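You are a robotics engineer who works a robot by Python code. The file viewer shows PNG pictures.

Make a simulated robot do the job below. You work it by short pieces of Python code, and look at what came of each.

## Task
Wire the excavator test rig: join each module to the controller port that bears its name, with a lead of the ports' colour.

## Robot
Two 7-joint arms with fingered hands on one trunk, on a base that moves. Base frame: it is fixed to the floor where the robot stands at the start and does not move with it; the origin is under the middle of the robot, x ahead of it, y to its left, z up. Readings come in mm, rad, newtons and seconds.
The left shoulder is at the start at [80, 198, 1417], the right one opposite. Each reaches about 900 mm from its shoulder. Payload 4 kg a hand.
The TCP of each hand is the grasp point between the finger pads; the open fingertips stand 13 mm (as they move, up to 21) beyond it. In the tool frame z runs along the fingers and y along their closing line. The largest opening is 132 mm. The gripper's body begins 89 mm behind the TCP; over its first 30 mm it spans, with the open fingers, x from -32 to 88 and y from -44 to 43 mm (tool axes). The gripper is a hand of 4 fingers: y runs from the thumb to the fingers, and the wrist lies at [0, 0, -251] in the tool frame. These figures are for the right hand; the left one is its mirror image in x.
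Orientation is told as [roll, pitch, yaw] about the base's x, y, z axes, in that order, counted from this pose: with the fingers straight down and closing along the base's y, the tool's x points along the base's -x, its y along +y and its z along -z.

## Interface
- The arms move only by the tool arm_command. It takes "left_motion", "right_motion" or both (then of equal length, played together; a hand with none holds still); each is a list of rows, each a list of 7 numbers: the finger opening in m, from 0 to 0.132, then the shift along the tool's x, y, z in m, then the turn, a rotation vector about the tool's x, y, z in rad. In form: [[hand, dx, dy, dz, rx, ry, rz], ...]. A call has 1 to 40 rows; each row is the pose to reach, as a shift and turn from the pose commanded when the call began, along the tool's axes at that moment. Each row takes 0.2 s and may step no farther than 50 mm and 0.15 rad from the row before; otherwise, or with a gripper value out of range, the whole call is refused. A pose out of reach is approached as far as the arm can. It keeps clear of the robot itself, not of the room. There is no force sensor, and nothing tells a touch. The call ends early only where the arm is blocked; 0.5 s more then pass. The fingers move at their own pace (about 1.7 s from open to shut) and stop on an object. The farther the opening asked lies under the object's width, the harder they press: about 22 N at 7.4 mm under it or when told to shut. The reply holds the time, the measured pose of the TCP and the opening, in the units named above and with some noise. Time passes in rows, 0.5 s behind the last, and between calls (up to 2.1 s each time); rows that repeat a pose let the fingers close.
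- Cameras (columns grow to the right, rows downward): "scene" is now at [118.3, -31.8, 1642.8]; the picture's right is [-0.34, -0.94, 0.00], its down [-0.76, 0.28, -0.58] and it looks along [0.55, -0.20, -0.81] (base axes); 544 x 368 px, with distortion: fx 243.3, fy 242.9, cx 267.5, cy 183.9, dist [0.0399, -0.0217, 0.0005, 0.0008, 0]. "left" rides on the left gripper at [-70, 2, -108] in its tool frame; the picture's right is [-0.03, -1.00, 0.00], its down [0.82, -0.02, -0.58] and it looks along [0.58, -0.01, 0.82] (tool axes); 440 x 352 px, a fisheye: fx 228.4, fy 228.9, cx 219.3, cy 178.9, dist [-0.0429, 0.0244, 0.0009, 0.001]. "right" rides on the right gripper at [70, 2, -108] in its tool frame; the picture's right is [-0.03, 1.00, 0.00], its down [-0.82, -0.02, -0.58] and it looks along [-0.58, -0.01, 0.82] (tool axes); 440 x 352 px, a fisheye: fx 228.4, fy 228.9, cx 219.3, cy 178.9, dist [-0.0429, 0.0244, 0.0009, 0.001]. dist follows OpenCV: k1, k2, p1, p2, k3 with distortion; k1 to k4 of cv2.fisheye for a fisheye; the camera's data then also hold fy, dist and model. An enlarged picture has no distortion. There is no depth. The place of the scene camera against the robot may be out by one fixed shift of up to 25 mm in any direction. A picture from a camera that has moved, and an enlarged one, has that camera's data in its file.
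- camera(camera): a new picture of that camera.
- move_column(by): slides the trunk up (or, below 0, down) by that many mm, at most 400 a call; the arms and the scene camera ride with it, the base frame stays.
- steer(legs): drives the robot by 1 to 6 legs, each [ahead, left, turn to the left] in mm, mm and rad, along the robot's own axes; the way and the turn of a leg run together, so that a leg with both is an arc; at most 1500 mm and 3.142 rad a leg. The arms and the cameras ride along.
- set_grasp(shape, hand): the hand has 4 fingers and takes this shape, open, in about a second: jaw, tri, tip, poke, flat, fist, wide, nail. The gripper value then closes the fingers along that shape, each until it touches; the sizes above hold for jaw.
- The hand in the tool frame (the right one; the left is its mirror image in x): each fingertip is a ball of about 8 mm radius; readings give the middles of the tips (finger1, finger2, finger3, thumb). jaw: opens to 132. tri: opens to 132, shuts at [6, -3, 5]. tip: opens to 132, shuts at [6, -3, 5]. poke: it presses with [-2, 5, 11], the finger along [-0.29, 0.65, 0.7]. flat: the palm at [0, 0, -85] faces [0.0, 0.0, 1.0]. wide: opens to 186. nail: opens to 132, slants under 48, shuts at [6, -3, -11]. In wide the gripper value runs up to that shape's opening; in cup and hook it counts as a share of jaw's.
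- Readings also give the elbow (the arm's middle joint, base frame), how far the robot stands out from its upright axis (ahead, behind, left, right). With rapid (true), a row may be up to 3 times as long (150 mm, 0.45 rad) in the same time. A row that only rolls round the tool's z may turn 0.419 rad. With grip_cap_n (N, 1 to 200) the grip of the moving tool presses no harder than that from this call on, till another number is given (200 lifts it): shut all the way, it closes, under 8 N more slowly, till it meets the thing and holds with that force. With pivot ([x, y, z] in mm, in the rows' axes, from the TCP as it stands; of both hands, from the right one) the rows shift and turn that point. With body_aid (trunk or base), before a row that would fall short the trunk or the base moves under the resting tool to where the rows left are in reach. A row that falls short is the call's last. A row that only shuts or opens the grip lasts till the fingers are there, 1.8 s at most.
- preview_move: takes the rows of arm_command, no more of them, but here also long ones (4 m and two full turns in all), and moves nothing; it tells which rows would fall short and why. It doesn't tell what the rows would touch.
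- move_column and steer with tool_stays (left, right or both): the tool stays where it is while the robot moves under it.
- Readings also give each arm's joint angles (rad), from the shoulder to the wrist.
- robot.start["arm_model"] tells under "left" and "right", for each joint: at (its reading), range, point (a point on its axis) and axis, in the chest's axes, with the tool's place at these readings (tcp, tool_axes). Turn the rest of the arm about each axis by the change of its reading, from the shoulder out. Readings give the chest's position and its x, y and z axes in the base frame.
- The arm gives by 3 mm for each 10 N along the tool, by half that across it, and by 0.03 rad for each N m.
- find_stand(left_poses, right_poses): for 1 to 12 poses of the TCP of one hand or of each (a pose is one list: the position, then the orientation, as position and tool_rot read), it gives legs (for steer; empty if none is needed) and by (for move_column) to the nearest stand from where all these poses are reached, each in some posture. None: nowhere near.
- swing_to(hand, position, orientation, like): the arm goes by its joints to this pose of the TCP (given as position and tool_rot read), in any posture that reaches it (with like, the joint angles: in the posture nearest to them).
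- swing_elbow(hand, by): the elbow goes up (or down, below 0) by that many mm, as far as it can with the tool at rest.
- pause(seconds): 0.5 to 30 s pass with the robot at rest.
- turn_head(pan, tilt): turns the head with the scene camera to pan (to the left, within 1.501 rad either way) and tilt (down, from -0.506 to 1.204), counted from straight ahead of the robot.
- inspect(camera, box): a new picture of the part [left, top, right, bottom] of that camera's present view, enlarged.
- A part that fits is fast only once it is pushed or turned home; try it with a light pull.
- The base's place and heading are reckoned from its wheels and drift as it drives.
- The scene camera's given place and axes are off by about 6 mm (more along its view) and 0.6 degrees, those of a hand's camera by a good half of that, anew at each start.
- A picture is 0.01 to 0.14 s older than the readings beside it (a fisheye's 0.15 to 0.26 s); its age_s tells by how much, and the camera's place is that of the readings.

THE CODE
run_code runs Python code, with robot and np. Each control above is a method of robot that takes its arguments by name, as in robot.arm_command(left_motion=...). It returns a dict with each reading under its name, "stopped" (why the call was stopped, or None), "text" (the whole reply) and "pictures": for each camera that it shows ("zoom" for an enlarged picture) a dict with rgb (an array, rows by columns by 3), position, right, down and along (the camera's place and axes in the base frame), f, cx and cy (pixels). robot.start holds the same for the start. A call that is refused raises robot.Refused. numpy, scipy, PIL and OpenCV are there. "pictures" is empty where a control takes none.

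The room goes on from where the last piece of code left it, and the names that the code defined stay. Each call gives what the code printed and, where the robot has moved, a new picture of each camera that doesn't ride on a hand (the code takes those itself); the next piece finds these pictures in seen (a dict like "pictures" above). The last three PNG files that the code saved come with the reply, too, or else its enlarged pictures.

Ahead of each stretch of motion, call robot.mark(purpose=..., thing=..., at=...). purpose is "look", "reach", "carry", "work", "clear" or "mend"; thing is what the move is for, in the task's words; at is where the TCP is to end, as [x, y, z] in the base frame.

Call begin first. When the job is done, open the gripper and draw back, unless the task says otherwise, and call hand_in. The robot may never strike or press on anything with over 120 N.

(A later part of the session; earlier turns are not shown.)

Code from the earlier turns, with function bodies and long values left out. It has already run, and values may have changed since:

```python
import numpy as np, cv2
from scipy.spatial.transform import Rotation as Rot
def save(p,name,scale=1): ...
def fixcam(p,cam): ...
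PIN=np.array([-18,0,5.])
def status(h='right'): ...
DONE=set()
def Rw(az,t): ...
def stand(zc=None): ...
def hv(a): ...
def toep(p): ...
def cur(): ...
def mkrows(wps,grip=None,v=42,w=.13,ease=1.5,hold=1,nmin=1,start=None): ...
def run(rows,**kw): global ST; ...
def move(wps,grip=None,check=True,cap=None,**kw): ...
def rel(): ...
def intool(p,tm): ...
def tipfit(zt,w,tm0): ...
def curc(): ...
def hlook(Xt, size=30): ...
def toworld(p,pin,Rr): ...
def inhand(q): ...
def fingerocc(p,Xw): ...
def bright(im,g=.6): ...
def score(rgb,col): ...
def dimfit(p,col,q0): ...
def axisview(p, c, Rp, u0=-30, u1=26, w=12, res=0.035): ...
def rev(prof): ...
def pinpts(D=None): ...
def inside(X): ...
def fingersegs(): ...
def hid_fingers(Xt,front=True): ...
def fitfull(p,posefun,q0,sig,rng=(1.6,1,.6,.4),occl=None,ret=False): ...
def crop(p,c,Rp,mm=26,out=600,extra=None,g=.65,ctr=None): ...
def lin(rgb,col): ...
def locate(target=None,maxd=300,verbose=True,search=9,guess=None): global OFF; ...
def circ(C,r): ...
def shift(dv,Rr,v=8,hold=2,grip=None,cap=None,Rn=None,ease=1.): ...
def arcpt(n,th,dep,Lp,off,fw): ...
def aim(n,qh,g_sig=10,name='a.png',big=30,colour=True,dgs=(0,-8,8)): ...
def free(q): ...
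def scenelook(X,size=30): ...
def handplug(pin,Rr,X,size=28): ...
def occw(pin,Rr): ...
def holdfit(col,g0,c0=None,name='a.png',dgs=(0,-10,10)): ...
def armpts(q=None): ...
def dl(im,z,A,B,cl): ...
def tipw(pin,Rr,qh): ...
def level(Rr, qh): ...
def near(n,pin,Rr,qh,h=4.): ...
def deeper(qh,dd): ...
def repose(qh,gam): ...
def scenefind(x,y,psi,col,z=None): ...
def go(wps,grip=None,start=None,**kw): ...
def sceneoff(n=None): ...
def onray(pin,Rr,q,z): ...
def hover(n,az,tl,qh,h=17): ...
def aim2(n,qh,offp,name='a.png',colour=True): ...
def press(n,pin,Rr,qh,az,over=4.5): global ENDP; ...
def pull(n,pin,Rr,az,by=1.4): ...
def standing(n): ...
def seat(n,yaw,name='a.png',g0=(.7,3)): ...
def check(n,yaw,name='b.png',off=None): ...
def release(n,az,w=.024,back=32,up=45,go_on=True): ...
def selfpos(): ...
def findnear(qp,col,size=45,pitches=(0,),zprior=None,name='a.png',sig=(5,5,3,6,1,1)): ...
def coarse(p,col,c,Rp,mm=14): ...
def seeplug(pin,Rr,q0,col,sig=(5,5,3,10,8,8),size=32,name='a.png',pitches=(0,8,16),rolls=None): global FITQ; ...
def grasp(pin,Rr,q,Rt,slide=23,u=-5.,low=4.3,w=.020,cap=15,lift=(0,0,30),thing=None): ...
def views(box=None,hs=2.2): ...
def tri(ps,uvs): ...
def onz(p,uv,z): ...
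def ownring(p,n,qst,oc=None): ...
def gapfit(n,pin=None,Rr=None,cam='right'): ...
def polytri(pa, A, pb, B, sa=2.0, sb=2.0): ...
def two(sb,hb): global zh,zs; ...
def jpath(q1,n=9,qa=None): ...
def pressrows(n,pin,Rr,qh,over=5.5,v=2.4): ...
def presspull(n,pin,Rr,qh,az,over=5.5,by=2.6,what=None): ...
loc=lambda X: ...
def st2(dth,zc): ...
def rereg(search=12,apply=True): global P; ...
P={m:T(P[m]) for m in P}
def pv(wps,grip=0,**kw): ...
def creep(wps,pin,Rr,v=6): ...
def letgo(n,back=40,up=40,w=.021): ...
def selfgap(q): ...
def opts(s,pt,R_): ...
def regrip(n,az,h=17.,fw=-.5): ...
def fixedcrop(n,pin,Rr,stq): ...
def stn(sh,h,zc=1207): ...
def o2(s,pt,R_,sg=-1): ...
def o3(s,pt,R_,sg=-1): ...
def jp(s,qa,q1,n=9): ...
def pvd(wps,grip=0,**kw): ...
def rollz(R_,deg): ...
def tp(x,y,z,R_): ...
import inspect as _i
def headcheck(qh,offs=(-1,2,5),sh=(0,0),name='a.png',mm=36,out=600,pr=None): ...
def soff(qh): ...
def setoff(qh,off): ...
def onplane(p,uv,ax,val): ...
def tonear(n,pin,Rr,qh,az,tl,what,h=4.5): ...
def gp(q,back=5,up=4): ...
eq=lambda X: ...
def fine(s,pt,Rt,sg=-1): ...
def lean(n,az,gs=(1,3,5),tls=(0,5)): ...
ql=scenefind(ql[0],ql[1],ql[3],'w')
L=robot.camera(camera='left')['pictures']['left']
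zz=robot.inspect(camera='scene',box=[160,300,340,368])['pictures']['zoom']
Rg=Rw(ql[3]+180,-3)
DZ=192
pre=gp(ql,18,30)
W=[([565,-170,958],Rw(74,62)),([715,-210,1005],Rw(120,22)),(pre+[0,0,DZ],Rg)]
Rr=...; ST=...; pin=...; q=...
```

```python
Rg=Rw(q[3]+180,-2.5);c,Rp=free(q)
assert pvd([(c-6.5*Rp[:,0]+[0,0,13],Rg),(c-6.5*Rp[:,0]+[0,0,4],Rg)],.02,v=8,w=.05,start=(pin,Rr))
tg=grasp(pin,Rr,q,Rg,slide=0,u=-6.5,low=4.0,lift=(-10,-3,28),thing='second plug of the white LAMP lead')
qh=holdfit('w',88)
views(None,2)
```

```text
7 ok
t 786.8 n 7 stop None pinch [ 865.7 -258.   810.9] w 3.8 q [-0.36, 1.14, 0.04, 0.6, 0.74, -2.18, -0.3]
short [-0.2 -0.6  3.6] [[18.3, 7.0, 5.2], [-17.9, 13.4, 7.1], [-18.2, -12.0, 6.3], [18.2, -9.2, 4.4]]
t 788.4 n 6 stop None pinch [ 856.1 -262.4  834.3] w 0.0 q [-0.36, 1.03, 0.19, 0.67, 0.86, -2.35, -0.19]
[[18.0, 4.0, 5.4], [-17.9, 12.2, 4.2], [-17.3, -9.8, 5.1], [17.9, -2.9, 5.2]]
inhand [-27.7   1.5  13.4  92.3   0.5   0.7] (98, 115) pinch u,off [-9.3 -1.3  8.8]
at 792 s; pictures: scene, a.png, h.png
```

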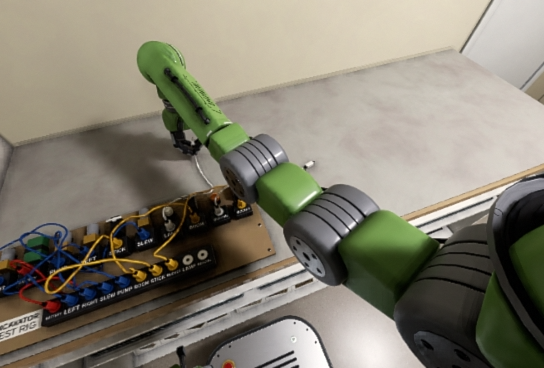

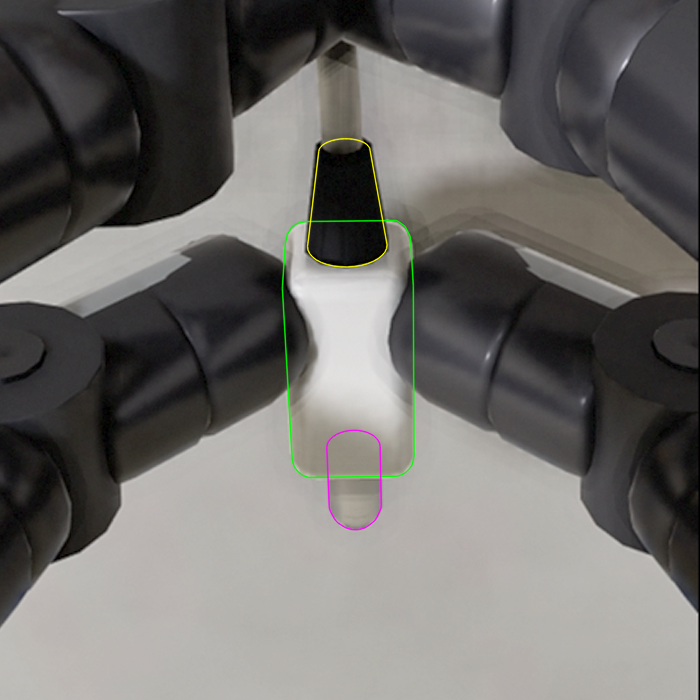

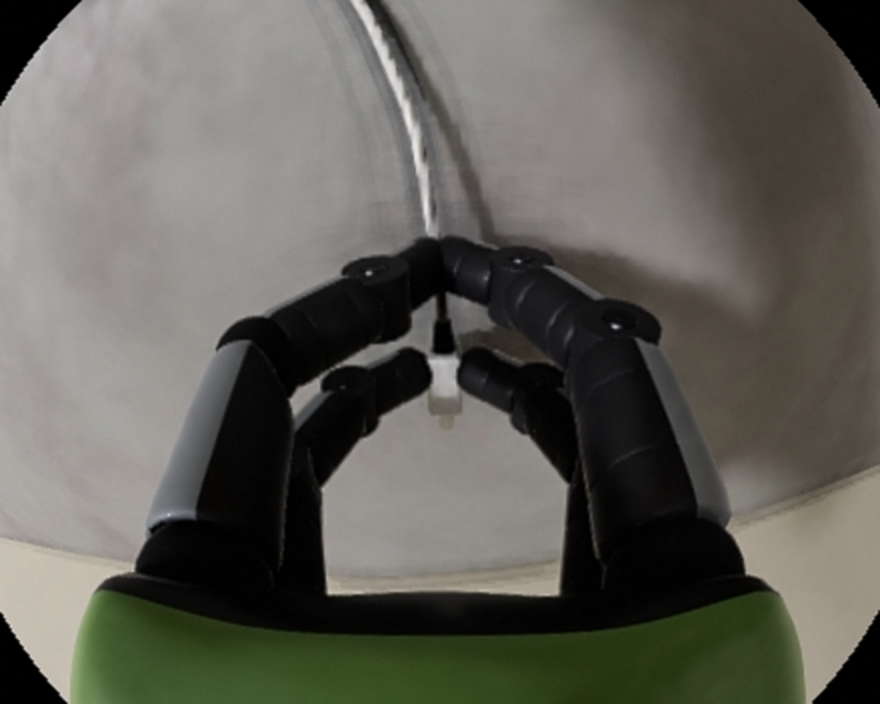

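```python
qh=setoff(qh,5.3);DZ=120
ph,Rh=hover('cLAMP',60,82,qh,h=40)
W0=[([825,-295,836],Rw(163,0)),([785,-320,836],Rw(158,2))]
W=[([700,-318,950],Rw(125,10)),([625,-275,945],Rw(94,34)),([570,-200,932],Rw(70,64)),(ph,Rh)]
pvd(W0+[(np.array(a)-[0,0,DZ],b) for a,b in W],0,v=28,w=.11)
s_=stand(stand()[3]+DZ);print(s_)
for a,b in W0:print(o3(stand(),a,b))
for a,b in W+[(ph-[0,0,45],Rh),(ph+[-18,-31,0],Rh)]:print(o3(s_,a,b))
```

```text
27 ok
(171.6, -207.5, np.float64(-0.10177818605990029), 1257.3)
0.42 [-0.3,0.8,0.6,0.5,0.9,-2.4,-0.1] [192,-161,-117] [355,-109,-110]         
0.31 [-0.3,0.5,1.0,0.3,1.0,-2.5,-0.0] [162,-174,-143] [324,-128,-110]         
0.17 [-0.2,0.2,1.5,0.3,1.2,-2.6,0.7] [104,-191,-165] [263,-150,-117]          
0.22 [-0.1,-0.3,1.4,0.9,1.8,-2.6,1.3] [29,-203,-160] [195,-183,-199]          
0.63 [-0.1,-0.5,0.7,1.9,1.6,-1.8,1.2] [-5,-206,-145] [56,-200,-306]           
0.44 [-0.4,-0.7,0.3,2.0,1.6,-1.0,0.5] [-25,-235,-127] [-51,-245,-297]         
0.42 [-0.4,-0.7,0.4,1.8,1.7,-0.9,0.3] [-27,-236,-125] [-46,-243,-296]         
0.33 [-0.2,-0.6,0.0,2.2,1.7,-1.2,0.5] [-18,-214,-137] [-80,-226,-297]
at 795 s; pictures: scene
```

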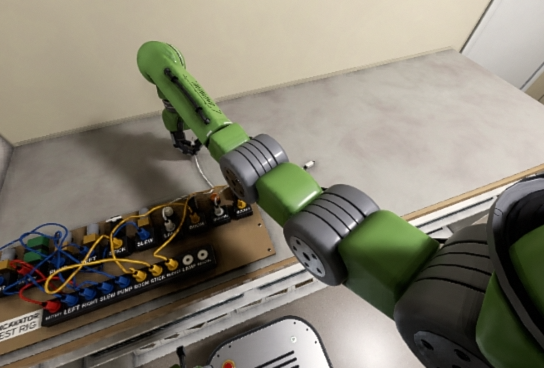

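```python
robot.mark(purpose='carry',thing='second plug of the white LAMP lead',at=(ph-Rh@PIN).tolist())
go(W0,0,v=28,w=.1,hold=0)
ST=robot.move_column(by=DZ);status()
go(W[:2],0,v=28,w=.11,hold=0);print(ST['right_fingertips'])
views([110,150,330,320],2)
```

```text
t 797.0 n 5 stop None pinch [ 785.7 -316.6  837.5] w 0.0 q [-0.28, 0.57, 0.84, 0.58, 1.19, -2.72, 0.17]
t 798.9 stop None right [769.0, -310.3, 962.8] [-0.004, 0.038, -0.386] w 0.0 q [-0.283, 0.565, 0.881, 0.534, 1.166, -2.698, 0.15]
t 802.5 n 14 stop None pinch [ 625.9 -273.7  945.6] w 0.0 q [-0.13, -0.39, 1.68, 0.68, 1.6, -2.48, 1.16]
[[18.0, 4.0, 5.4], [-17.9, 12.2, 4.2], [-17.3, -9.8, 5.1], [17.9, -2.9, 5.2]]
at 803 s; pictures: scene, z.png, h.png
```

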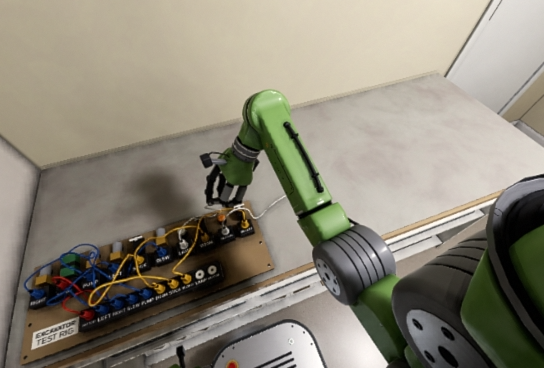

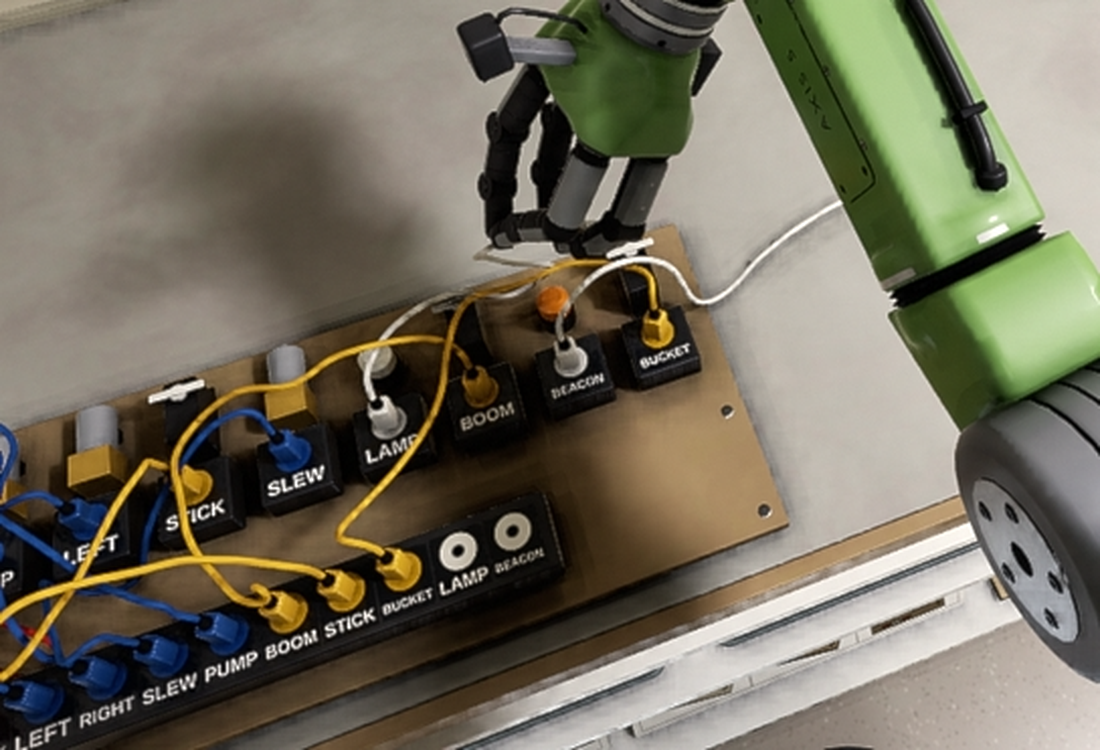

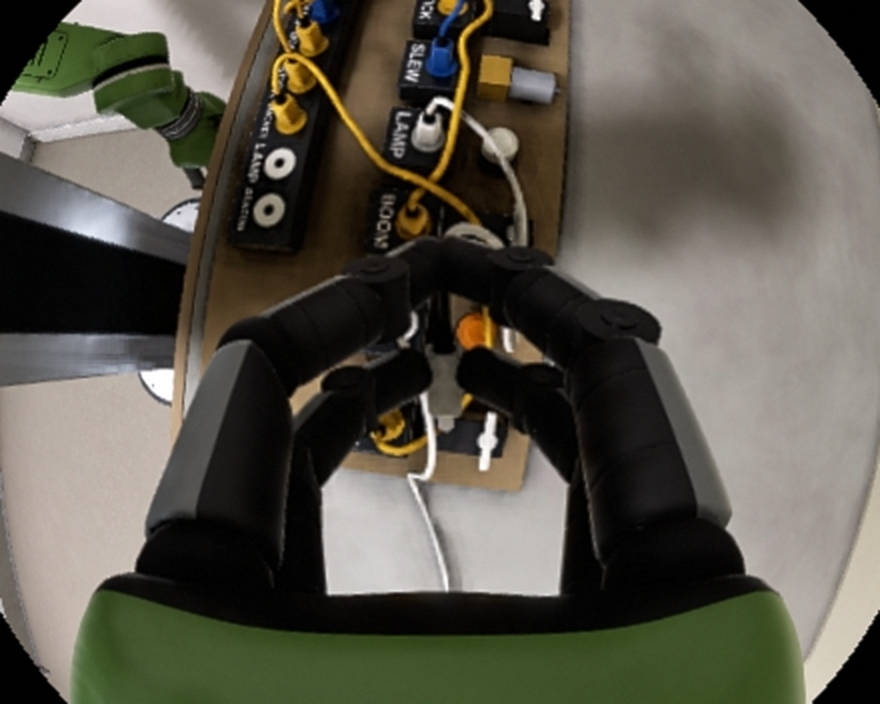

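```python
assert pvd(W[2:]+[(ph-[0,0,48],Rh)],0,v=24,w=.09)
go(W[2:],0,v=24,w=.09);print(ST['right_fingertips'],selfgap(ST['right_joint angles']))
views([110,170,330,330],2)
pin,Rr,qh=aim2('cLAMP',qh,5.2,name='b.png')
```

```text
16 ok
t 806.2 n 14 stop None pinch [ 517.9 -152.3  895.5] w 0.0 q [-0.36, -0.95, 0.73, 1.81, 1.6, -0.94, 0.42]
[[18.0, 4.0, 5.4], [-17.9, 12.2, 4.2], [-17.3, -9.8, 5.1], [17.9, -2.9, 5.2]] (array([ -50., -245.,  -98.]), array([ -51., -245., -270.]))
inhand [-25.6   1.2  10.6  93.6   0.    1.3] (107, 117) pinch u,off [-7.3 -1.1  6.1] | axis [-0.11 -0.17 -0.98] tilt 11.7 tip-port [-1.8 -0.9 41. ] pinch-port [-2.9 -0.9 68.5] OFF [ 0.4 -1.  -0.9]
  blended off 5.5 tip-port [-2.  -1.3 41.6]
at 806 s; pictures: scene, z.png, h.png, b.png
```

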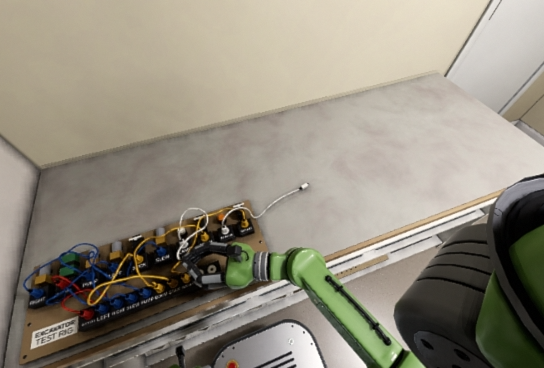

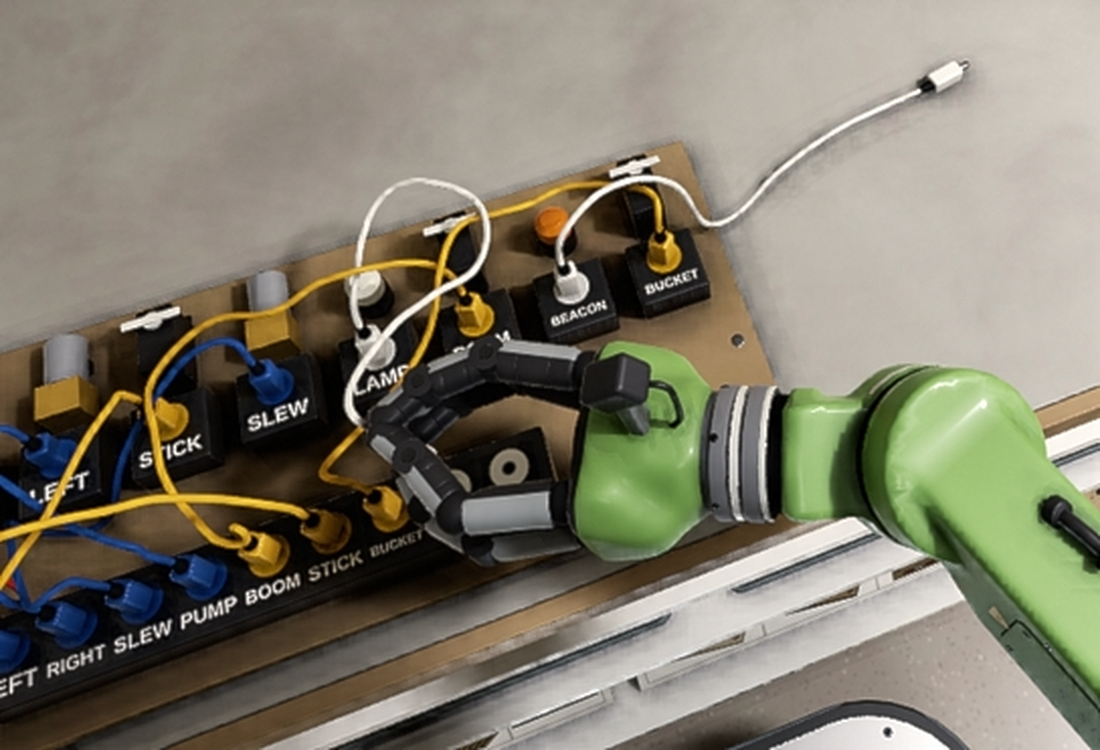

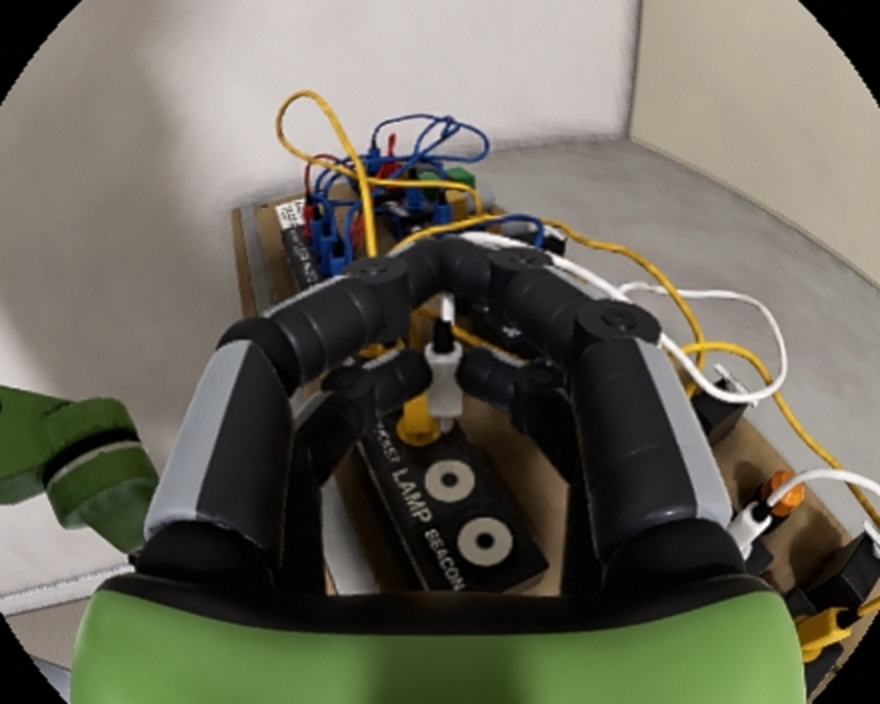

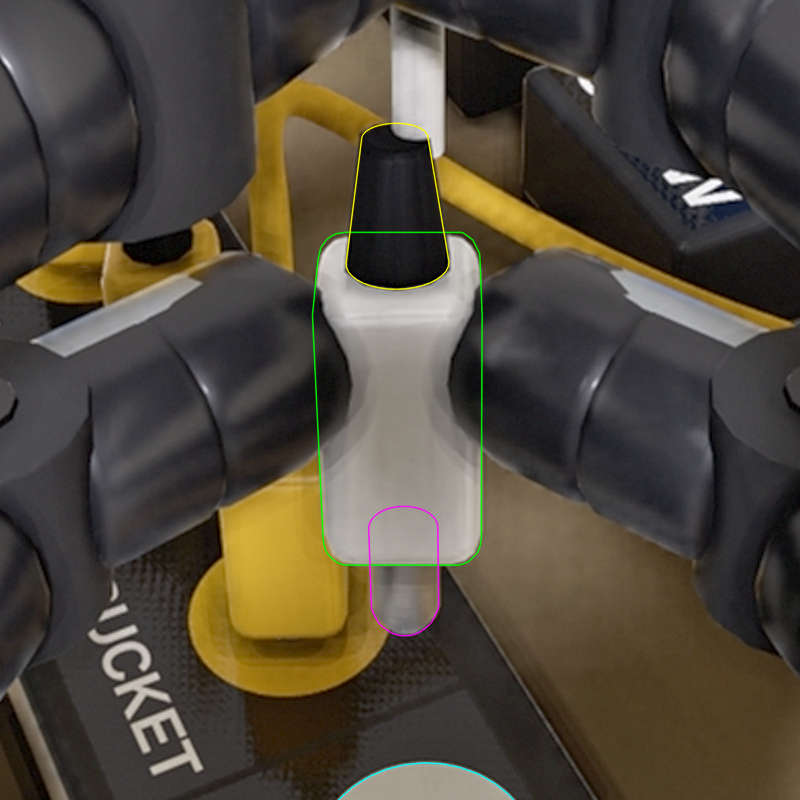

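```python
tonear('cLAMP',pin,Rr,qh,60,85,'second plug of the white LAMP lead',h=5)
pin,Rr,qh=aim2('cLAMP',qh,5.5,colour=False)
```

```text
[ 518.4 -151.9  860.9] [-0.07 -0.13 -0.99]
t 807.7 n 7 stop None pinch [ 518.8 -151.4  859.9] w 0.0 q [-0.35, -0.84, 0.59, 1.72, 1.8, -0.93, 0.18]
inhand [-25.5   1.3  10.4  93.4   0.2   1. ] (105, 117) pinch u,off [-7.1 -1.1  5.8] | axis [-0.07 -0.12 -0.99] tilt 8.1 tip-port [3.1 1.8 3.7] pinch-port [ 1.1  0.8 30.9] OFF [ 2.3  1.5 -2.1]
  blended off 5.6 tip-port [3.1 1.7 3.9]
at 808 s; pictures: scene, a.png
```

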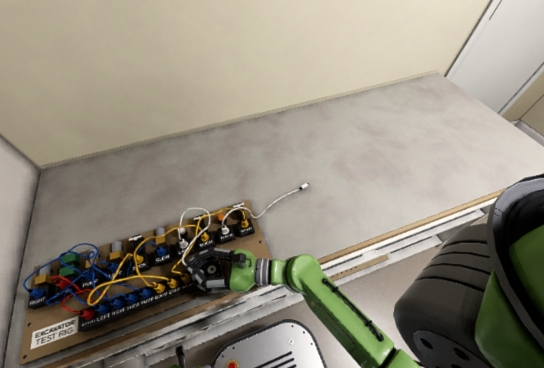

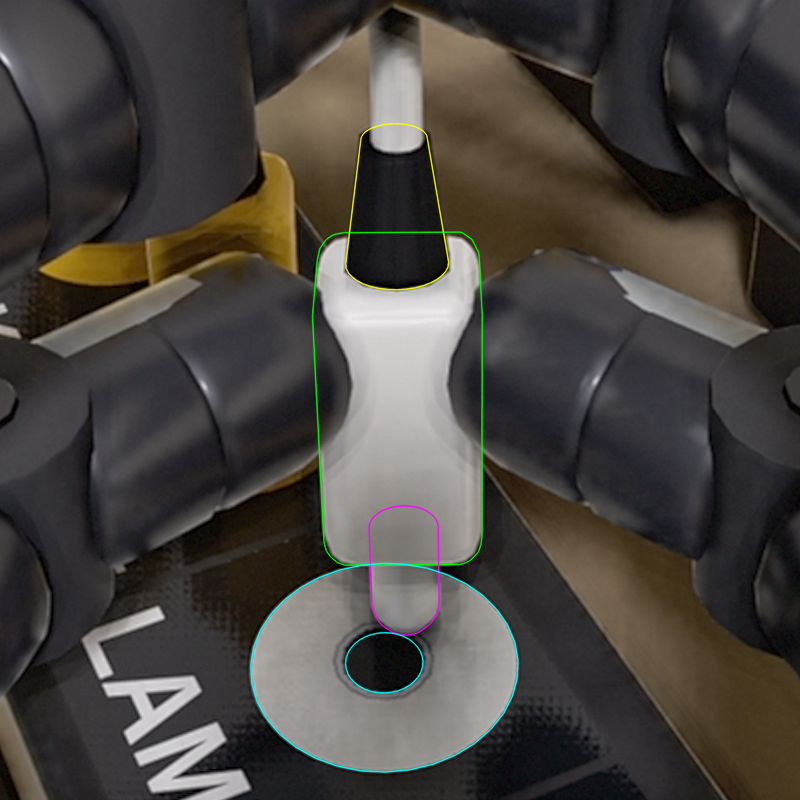

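```python
def pressrows(n,pin,Rr,qh,over=5.5,v=2.4,bias=1.5):
    tip,u=tipw(pin,Rr,qh);r=pin-tip;rv=np.cross(u,[0,0,-1.]);th=np.arcsin(np.linalg.norm(rv));rv*=th/np.linalg.norm(rv);e=tip-P[n]
    bk=u*[1,1,0];bk=bk/np.linalg.norm(bk)*bias*min(1,th/.12)
    def at(s,dep):return P[n]+[0,0,-dep]+Rot.from_rotvec(rv*s).apply(r)
    wps=[]
    if np.hypot(*e[:2])>1.5:wps+=[(at(0,-max(3.3,min(e[2],4.5))),Rr)]
    wps+=[(at(0,-1.8 if e[2]>2.5 else -e[2]+.3),Rr),(at(0,.3),Rr),(at(.5,1.2),Rr),(at(1,2.4)+bk,Rr),(at(1,6.6+over)+bk,Rr)]
    return mkrows(wps,v=v,hold=2,start=(pin,Rr),ease=0),wps[-1][0],th
g,pin,Rr=presspull('cLAMP',pin,Rr,qh,60,over=5.5,by=3.,what='white plug in the controller port LAMP')
```

```text
t 810.2 n 12 stop None pinch [ 514.3 -158.   849. ] w 0.0 q [-0.32, -0.83, 0.56, 1.7, 1.85, -0.96, 0.12]
seat gap 0.42 [58.8 -0.4  0.5] (85, 106) pinch-port [-4.1 -4.6 19.5]
short of command [0.5 0.9 5.1] [[18.0, 4.0, 5.4], [-17.9, 12.2, 4.2], [-18.4, -9.5, 5.3], [18.2, -1.8, 4.0]]
t 811.5 n 6 stop None pinch [ 514.9 -156.5  850. ] w 0.0 q [-0.32, -0.84, 0.56, 1.71, 1.83, -0.96, 0.14]
seat gap 0.71 [57.8 -0.1 -0.4] (87, 107) pinch-port [-4.5 -4.6 20.6]
pull mm 1.9 hand rose 1.1
at 812 s; pictures: scene, b.png
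```

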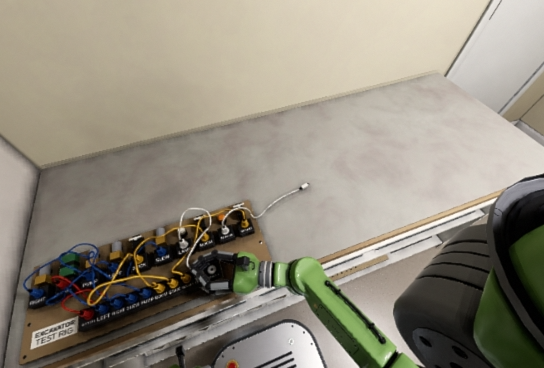

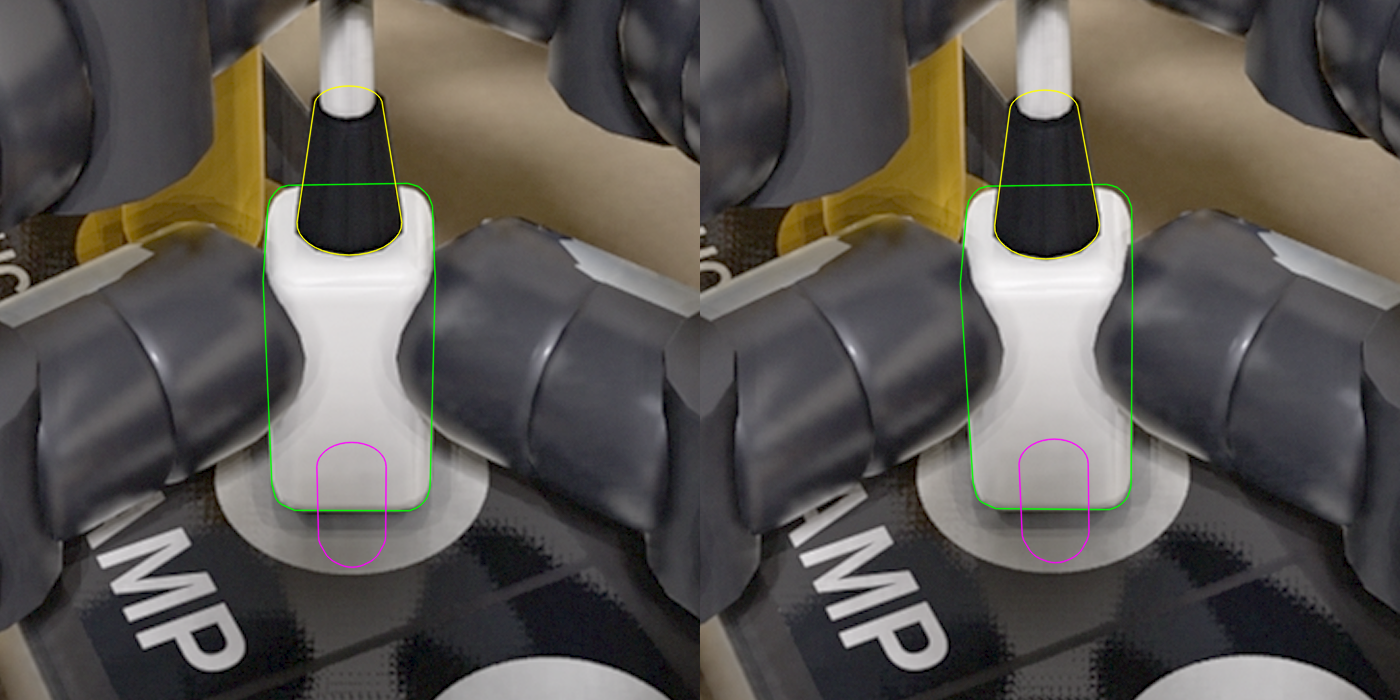

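```python
b=fixcam(robot.camera(camera='scene')['pictures']['scene'],'scene');X=onz(b,np.array([[304.5,185.5]]),803);print(X)
qb=scenefind(float(np.ravel(X)[0]),float(np.ravel(X)[1]),-85,'w')
DZ=70;s_=stand(stand()[3]+DZ);p,Rc_=cur();zt=Rc_[:,2];e=p-zt*32+[0,0,12]
Rg=Rw(qb[3]+180,8)
W=[([545,-235,955],Rw(72,58)),([615,-350,950],Rw(85,25)),([665,-470,890],Rw(95,12)),(gp(qb,18,32),Rg)]
for a,b_ in W+[(gp(qb),Rg)]:print(o3(s_,a,b_))
pvd([(e,Rc_)]+[(np.array(a)-[0,0,DZ],b_) for a,b_ in W],.021,v=36,w=.12)
```

```text
[[ 655.38 -549.77  803.  ]]
scene plug [ 653.6 -547.2  802.7  -82.9    0.2    2. ] (142, 159)
0.61 [-0.0,-0.5,0.6,1.9,1.6,-2.0,1.1] [-9,-199,-143] [39,-198,-308]           
0.30 [-0.0,-0.4,1.4,1.1,1.5,-2.6,1.2] [9,-199,-153] [166,-195,-224]           
0.43 [0.1,-0.1,1.2,0.7,1.1,-2.4,0.6] [56,-195,-166] [222,-213,-210]           
0.59 [0.2,-0.1,0.9,0.9,1.0,-2.3,0.4] [66,-195,-167] [215,-226,-248]           
0.72 [0.2,-0.0,0.9,0.8,0.9,-2.1,0.3] [70,-195,-167] [219,-230,-245]           
20 ok
at 812 s; pictures: scene, 2828_zoom.png
```

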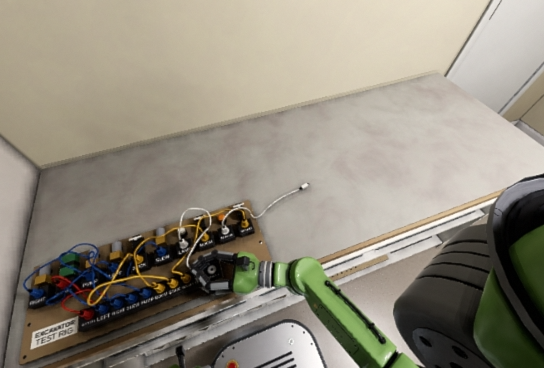

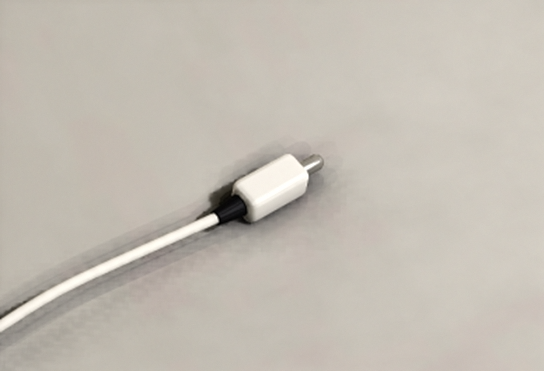

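```python
DONE.add('cLAMP')
robot.mark(purpose='clear',thing='white plug in the controller port LAMP',at=(e+[0,0,DZ]-Rc_@PIN).tolist())
run([[.023,0,0,0,0,0,0]]*2+mkrows([(p-zt*20+[0,0,4],Rc_),(e,Rc_)],grip=.023,v=20,hold=0,ease=1))
ST=robot.move_column(by=DZ);status()
views([110,170,330,330],2)
```

```text
t 813.5 n 5 stop None pinch [ 496.8 -184.8  865.5] w 22.4 q [-0.16, -0.93, 0.58, 1.79, 1.86, -1.16, 0.22]
t 815.0 stop None right [496.1, -188.3, 954.9] [0.024, 1.485, -2.071] w 22.4 q [-0.155, -0.911, 0.55, 1.813, 1.861, -1.157, 0.23]
at 815 s; pictures: scene, z.png, h.png
```

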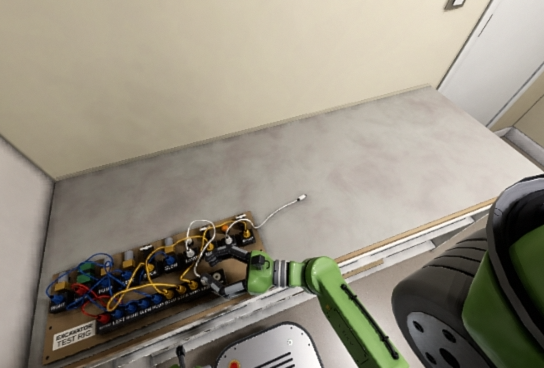

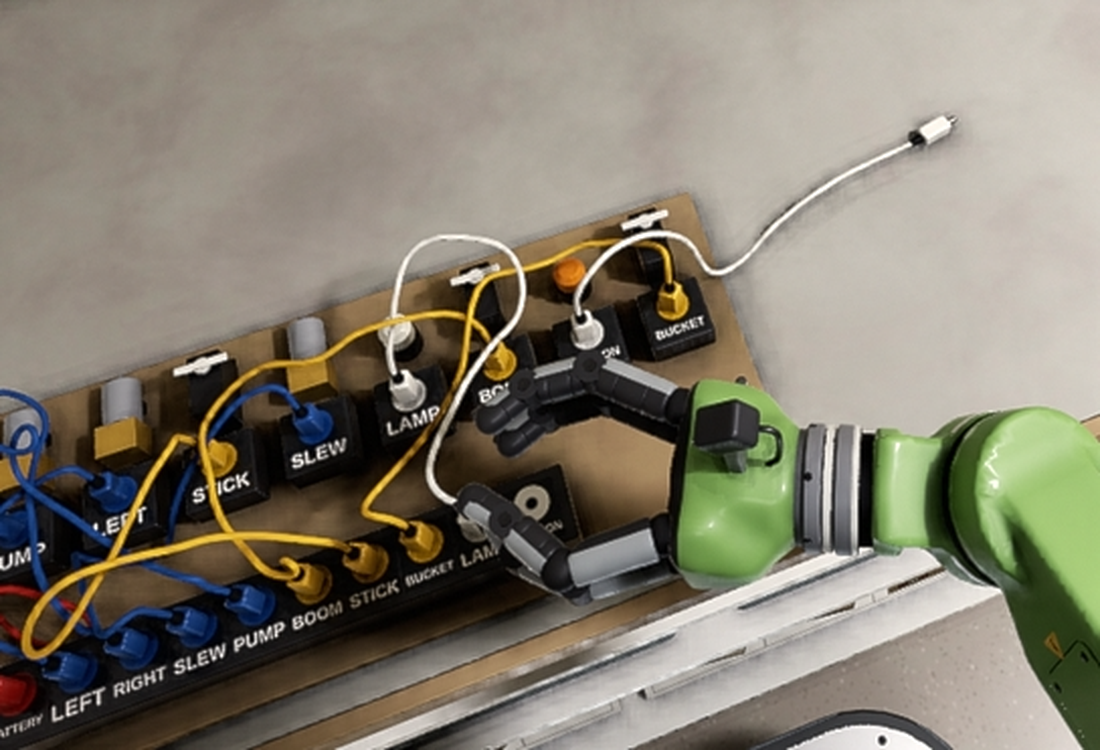

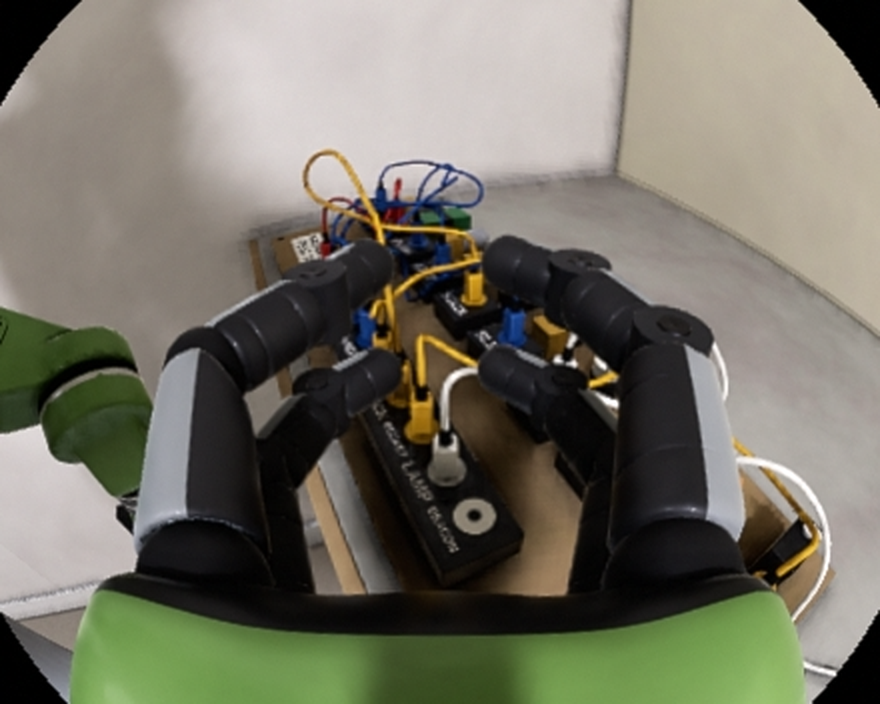

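```python
Rg=Rw(qb[3]+180,4)
W=[([560,-222,950],Rw(73,52)),([622,-340,945],Rw(84,20)),([660,-465,890],Rw(93,8)),(gp(qb,18,32),Rg)]
for a,b_ in W:print(o3(stand(),a,b_))
robot.mark(purpose='reach',thing='second plug of the white BEACON lead',at=(gp(qb)-Rg@PIN).tolist())
go(W,.021,v=34,w=.11)
if not ST['stopped']:pin,Rr,q=findnear(qb,'w',pitches=(0,8),sig=(5,5,3,6,4,2));print(q)
views(None,2)
```

```text
0.67 [-0.1,-0.5,0.7,1.9,1.5,-2.0,1.2] [1,-207,-149] [68,-198,-307]            
0.32 [-0.1,-0.4,1.3,1.0,1.4,-2.5,1.3] [15,-204,-155] [172,-187,-223]          
0.46 [0.1,-0.2,1.2,0.8,1.1,-2.4,0.7] [52,-195,-166] [214,-206,-224]           
0.64 [0.2,-0.1,1.0,0.9,0.9,-2.2,0.4] [60,-194,-167] [209,-220,-248]           
t 820.2 n 21 stop None pinch [ 652.4 -530.5  833.4] w 20.5 q [0.17, -0.01, 0.71, 1.14, 0.95, -2.36, 0.51]
plug [ 648.8 -546.6  805.8  -83.1    0.8    1.3] (141, 153)
height over plug: by size 30.3, by reading 30.1
[ 648.83 -546.58  805.89  -83.09    0.8     1.26]
at 820 s; pictures: scene, a.png, h.png
```

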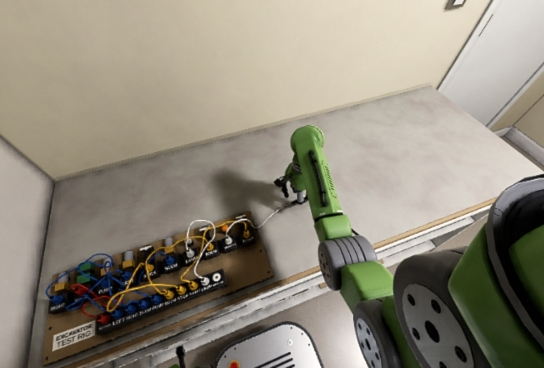

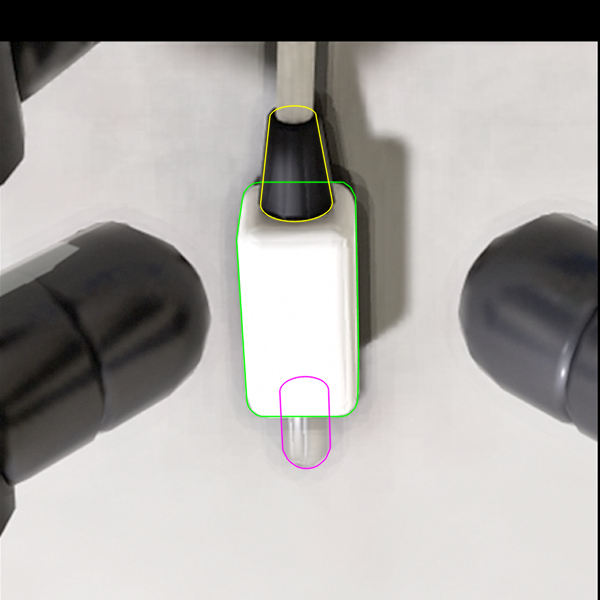

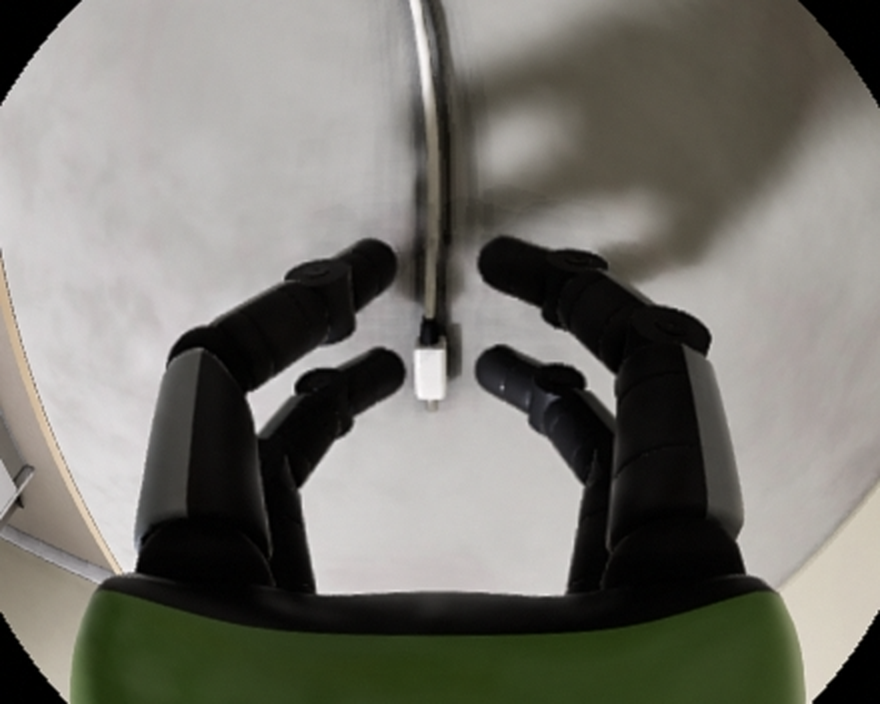

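```python
Rg=Rw(q[3]+180,1.5)
tg=grasp(pin,Rr,q,Rg,slide=0,u=-6.5,low=3.4,lift=(-8,4,30),thing='second plug of the white BEACON lead')
qh=holdfit('w',91)
views([170,170,330,300],2)
```

```text
t 823.1 n 7 stop None pinch [ 648.7 -539.2  809.7] w 0.0 q [0.17, -0.01, 0.63, 1.16, 0.84, -2.24, 0.41]
short [-1.1  3.1  2.9] [[18.1, 5.1, 5.0], [-17.8, 11.0, 4.4], [-18.3, -12.4, 4.6], [18.0, -5.4, 6.1]]
t 824.7 n 6 stop None pinch [ 641.5 -536.7  838. ] w 0.0 q [0.17, -0.07, 0.74, 1.19, 0.92, -2.37, 0.5]
[[18.5, 3.3, 6.0], [-17.8, 11.0, 4.4], [-17.5, -11.4, 4.9], [17.9, -6.5, 6.4]]
inhand [-27.8  -0.6  11.4  93.2  -0.   -0.1] (92, 118) pinch u,off [-9.4  0.6  7. ]
at 825 s; pictures: scene, a.png, z.png, h.png
```

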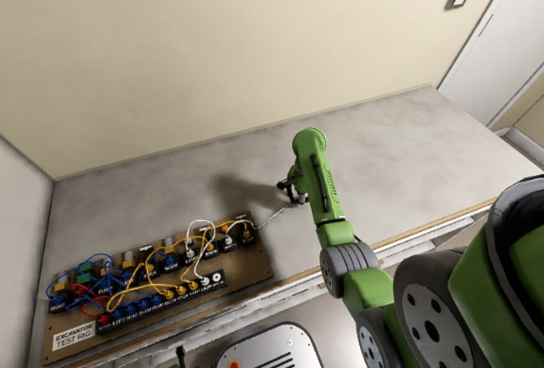

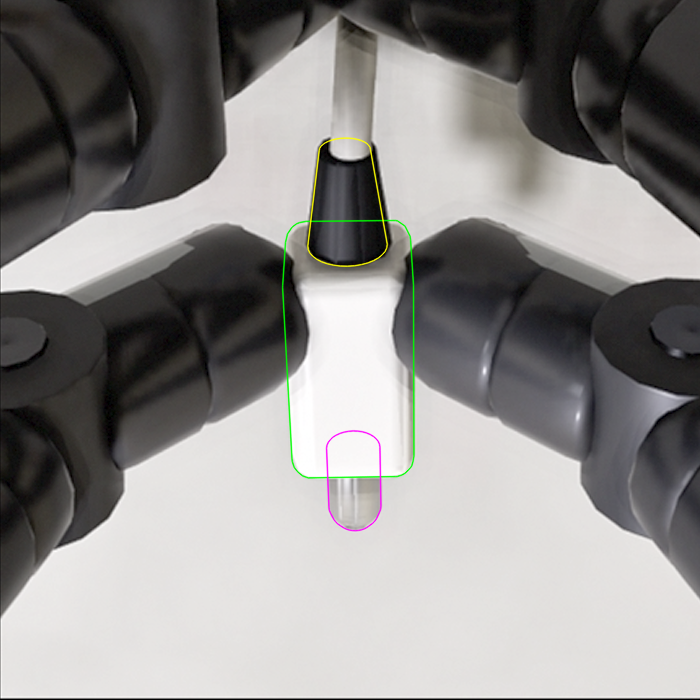

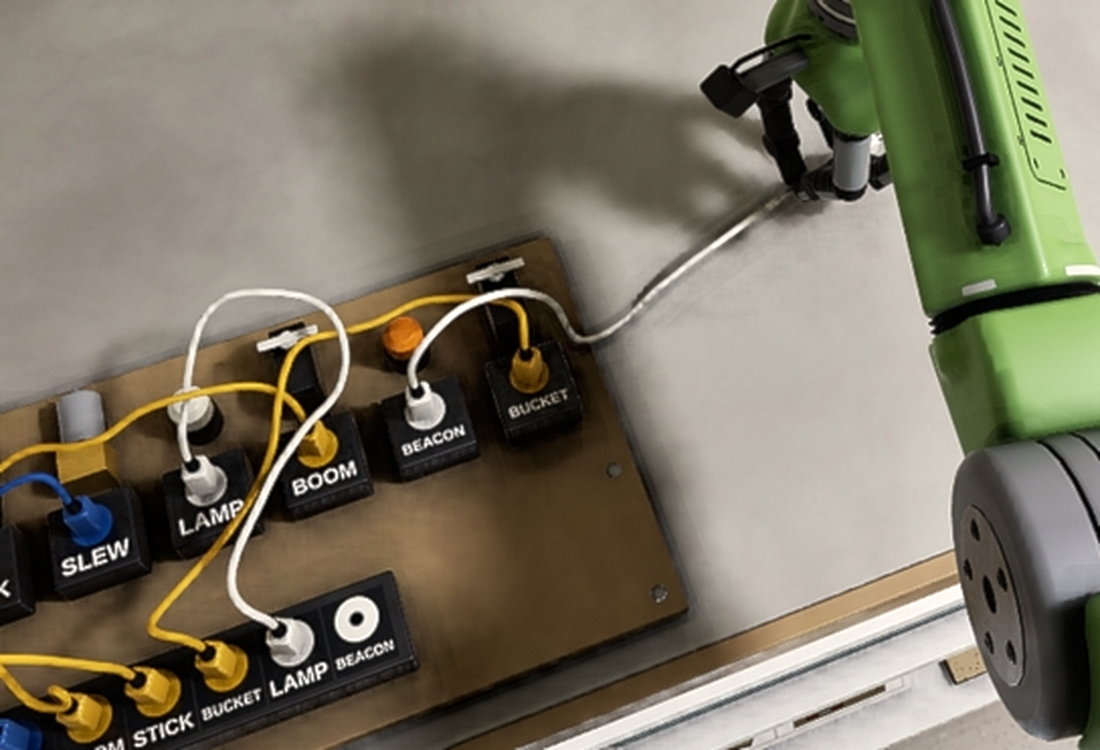

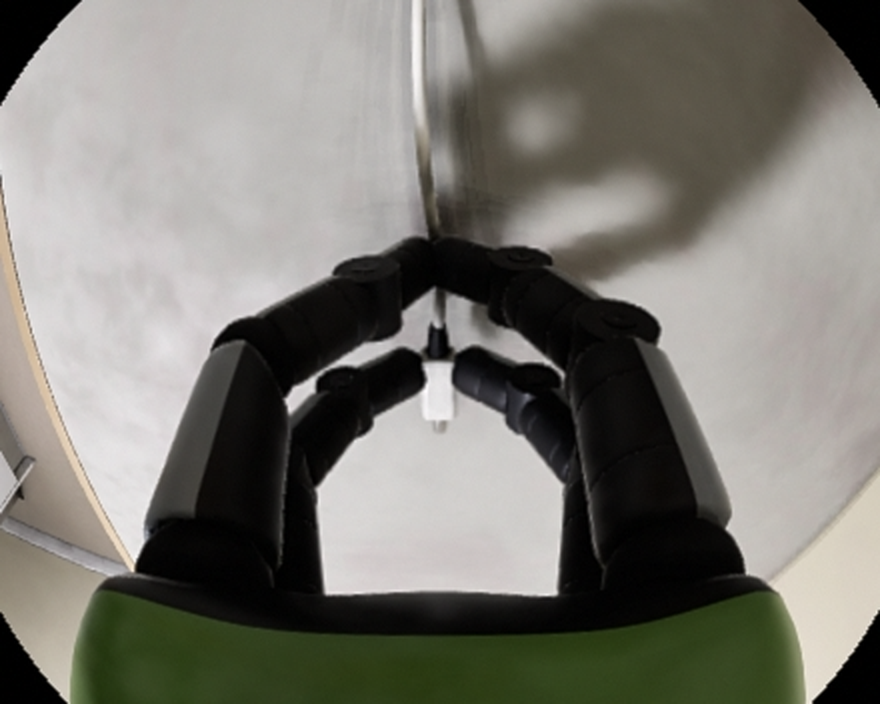

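```python
qh=setoff(qh,5.1)
ph,Rh=hover('cBEACON',58,84,qh,h=40)
W=[([592,-495,872],Rw(100,2)),([562,-410,905],Rw(98,4)),([566,-315,925],Rw(92,14)),([582,-232,938],Rw(78,45)),([552,-190,930],Rw(65,70)),(ph,Rh)]
for a,b_ in W+[(ph-[0,0,46],Rh)]:print(o3(stand(),a,b_))
pvd(W+[(ph-[0,0,52],Rh),(ph+[-14,-22,-40],Rh)],0,v=28,w=.1)
```

```text
0.39 [0.1,-0.4,1.1,1.2,1.0,-2.5,0.6] [9,-190,-153] [146,-204,-257]            
0.29 [-0.1,-0.6,1.3,1.2,1.1,-2.6,0.9] [-22,-208,-134] [113,-193,-239]         
0.30 [-0.3,-0.6,1.3,1.2,1.3,-2.6,1.3] [-11,-220,-140] [126,-184,-237]         
0.70 [-0.2,-0.4,0.8,1.7,1.5,-2.2,1.3] [14,-207,-155] [108,-192,-298]          
0.52 [-0.1,-0.5,0.2,2.0,1.5,-1.4,0.8] [2,-208,-149] [-3,-209,-321]            
0.40 [-0.2,-0.8,0.4,1.8,1.9,-1.1,0.2] [-35,-219,-122] [-60,-224,-292]         
0.55 [-0.2,-0.6,0.1,1.8,1.9,-1.1,0.0] [-9,-214,-142] [-50,-222,-309]          
29 ok
at 825 s; pictures: scene
```

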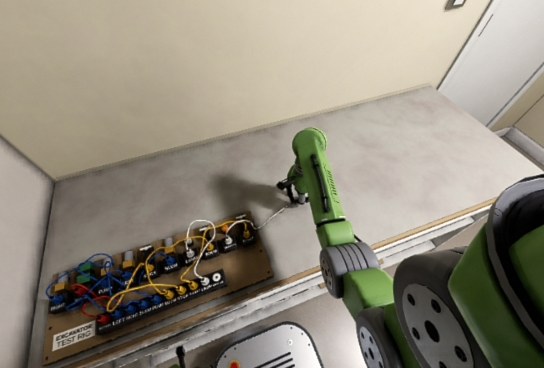

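```python
robot.mark(purpose='carry',thing='second plug of the white BEACON lead',at=(ph-Rh@PIN).tolist())
go(W,0,v=28,w=.1);print(ST['right_fingertips'],selfgap(ST['right_joint angles']))
views([140,190,320,320],2)
if not ST['stopped']:pin,Rr,qh=aim2('cBEACON',qh,5.1,name='b.png')
```

```text
t 830.7 n 26 stop None pinch [ 514.6 -184.   897.6] w 0.0 q [-0.18, -0.9, 0.66, 1.59, 1.9, -1.09, 0.1]
[[17.3, 3.5, 5.6], [-17.8, 11.0, 4.4], [-17.5, -11.4, 4.9], [17.8, -4.3, 5.8]] (array([ -52., -221., -104.]), array([ -57., -222., -276.]))
inhand [-25.8  -0.6   9.2  93.8  -0.   -1.1] (98, 119) pinch u,off [-7.5  0.5  4.7] | axis [-0.09 -0.15 -0.99] tilt 9.9 tip-port [-2.4 -0.5 42.2] pinch-port [-1.8 -0.8 69.6] OFF [ 2.5  1.4 -1.4]
  blended off 5.0 tip-port [-2.3 -0.3 41.9]
at 831 s; pictures: scene, z.png, h.png, b.png
```

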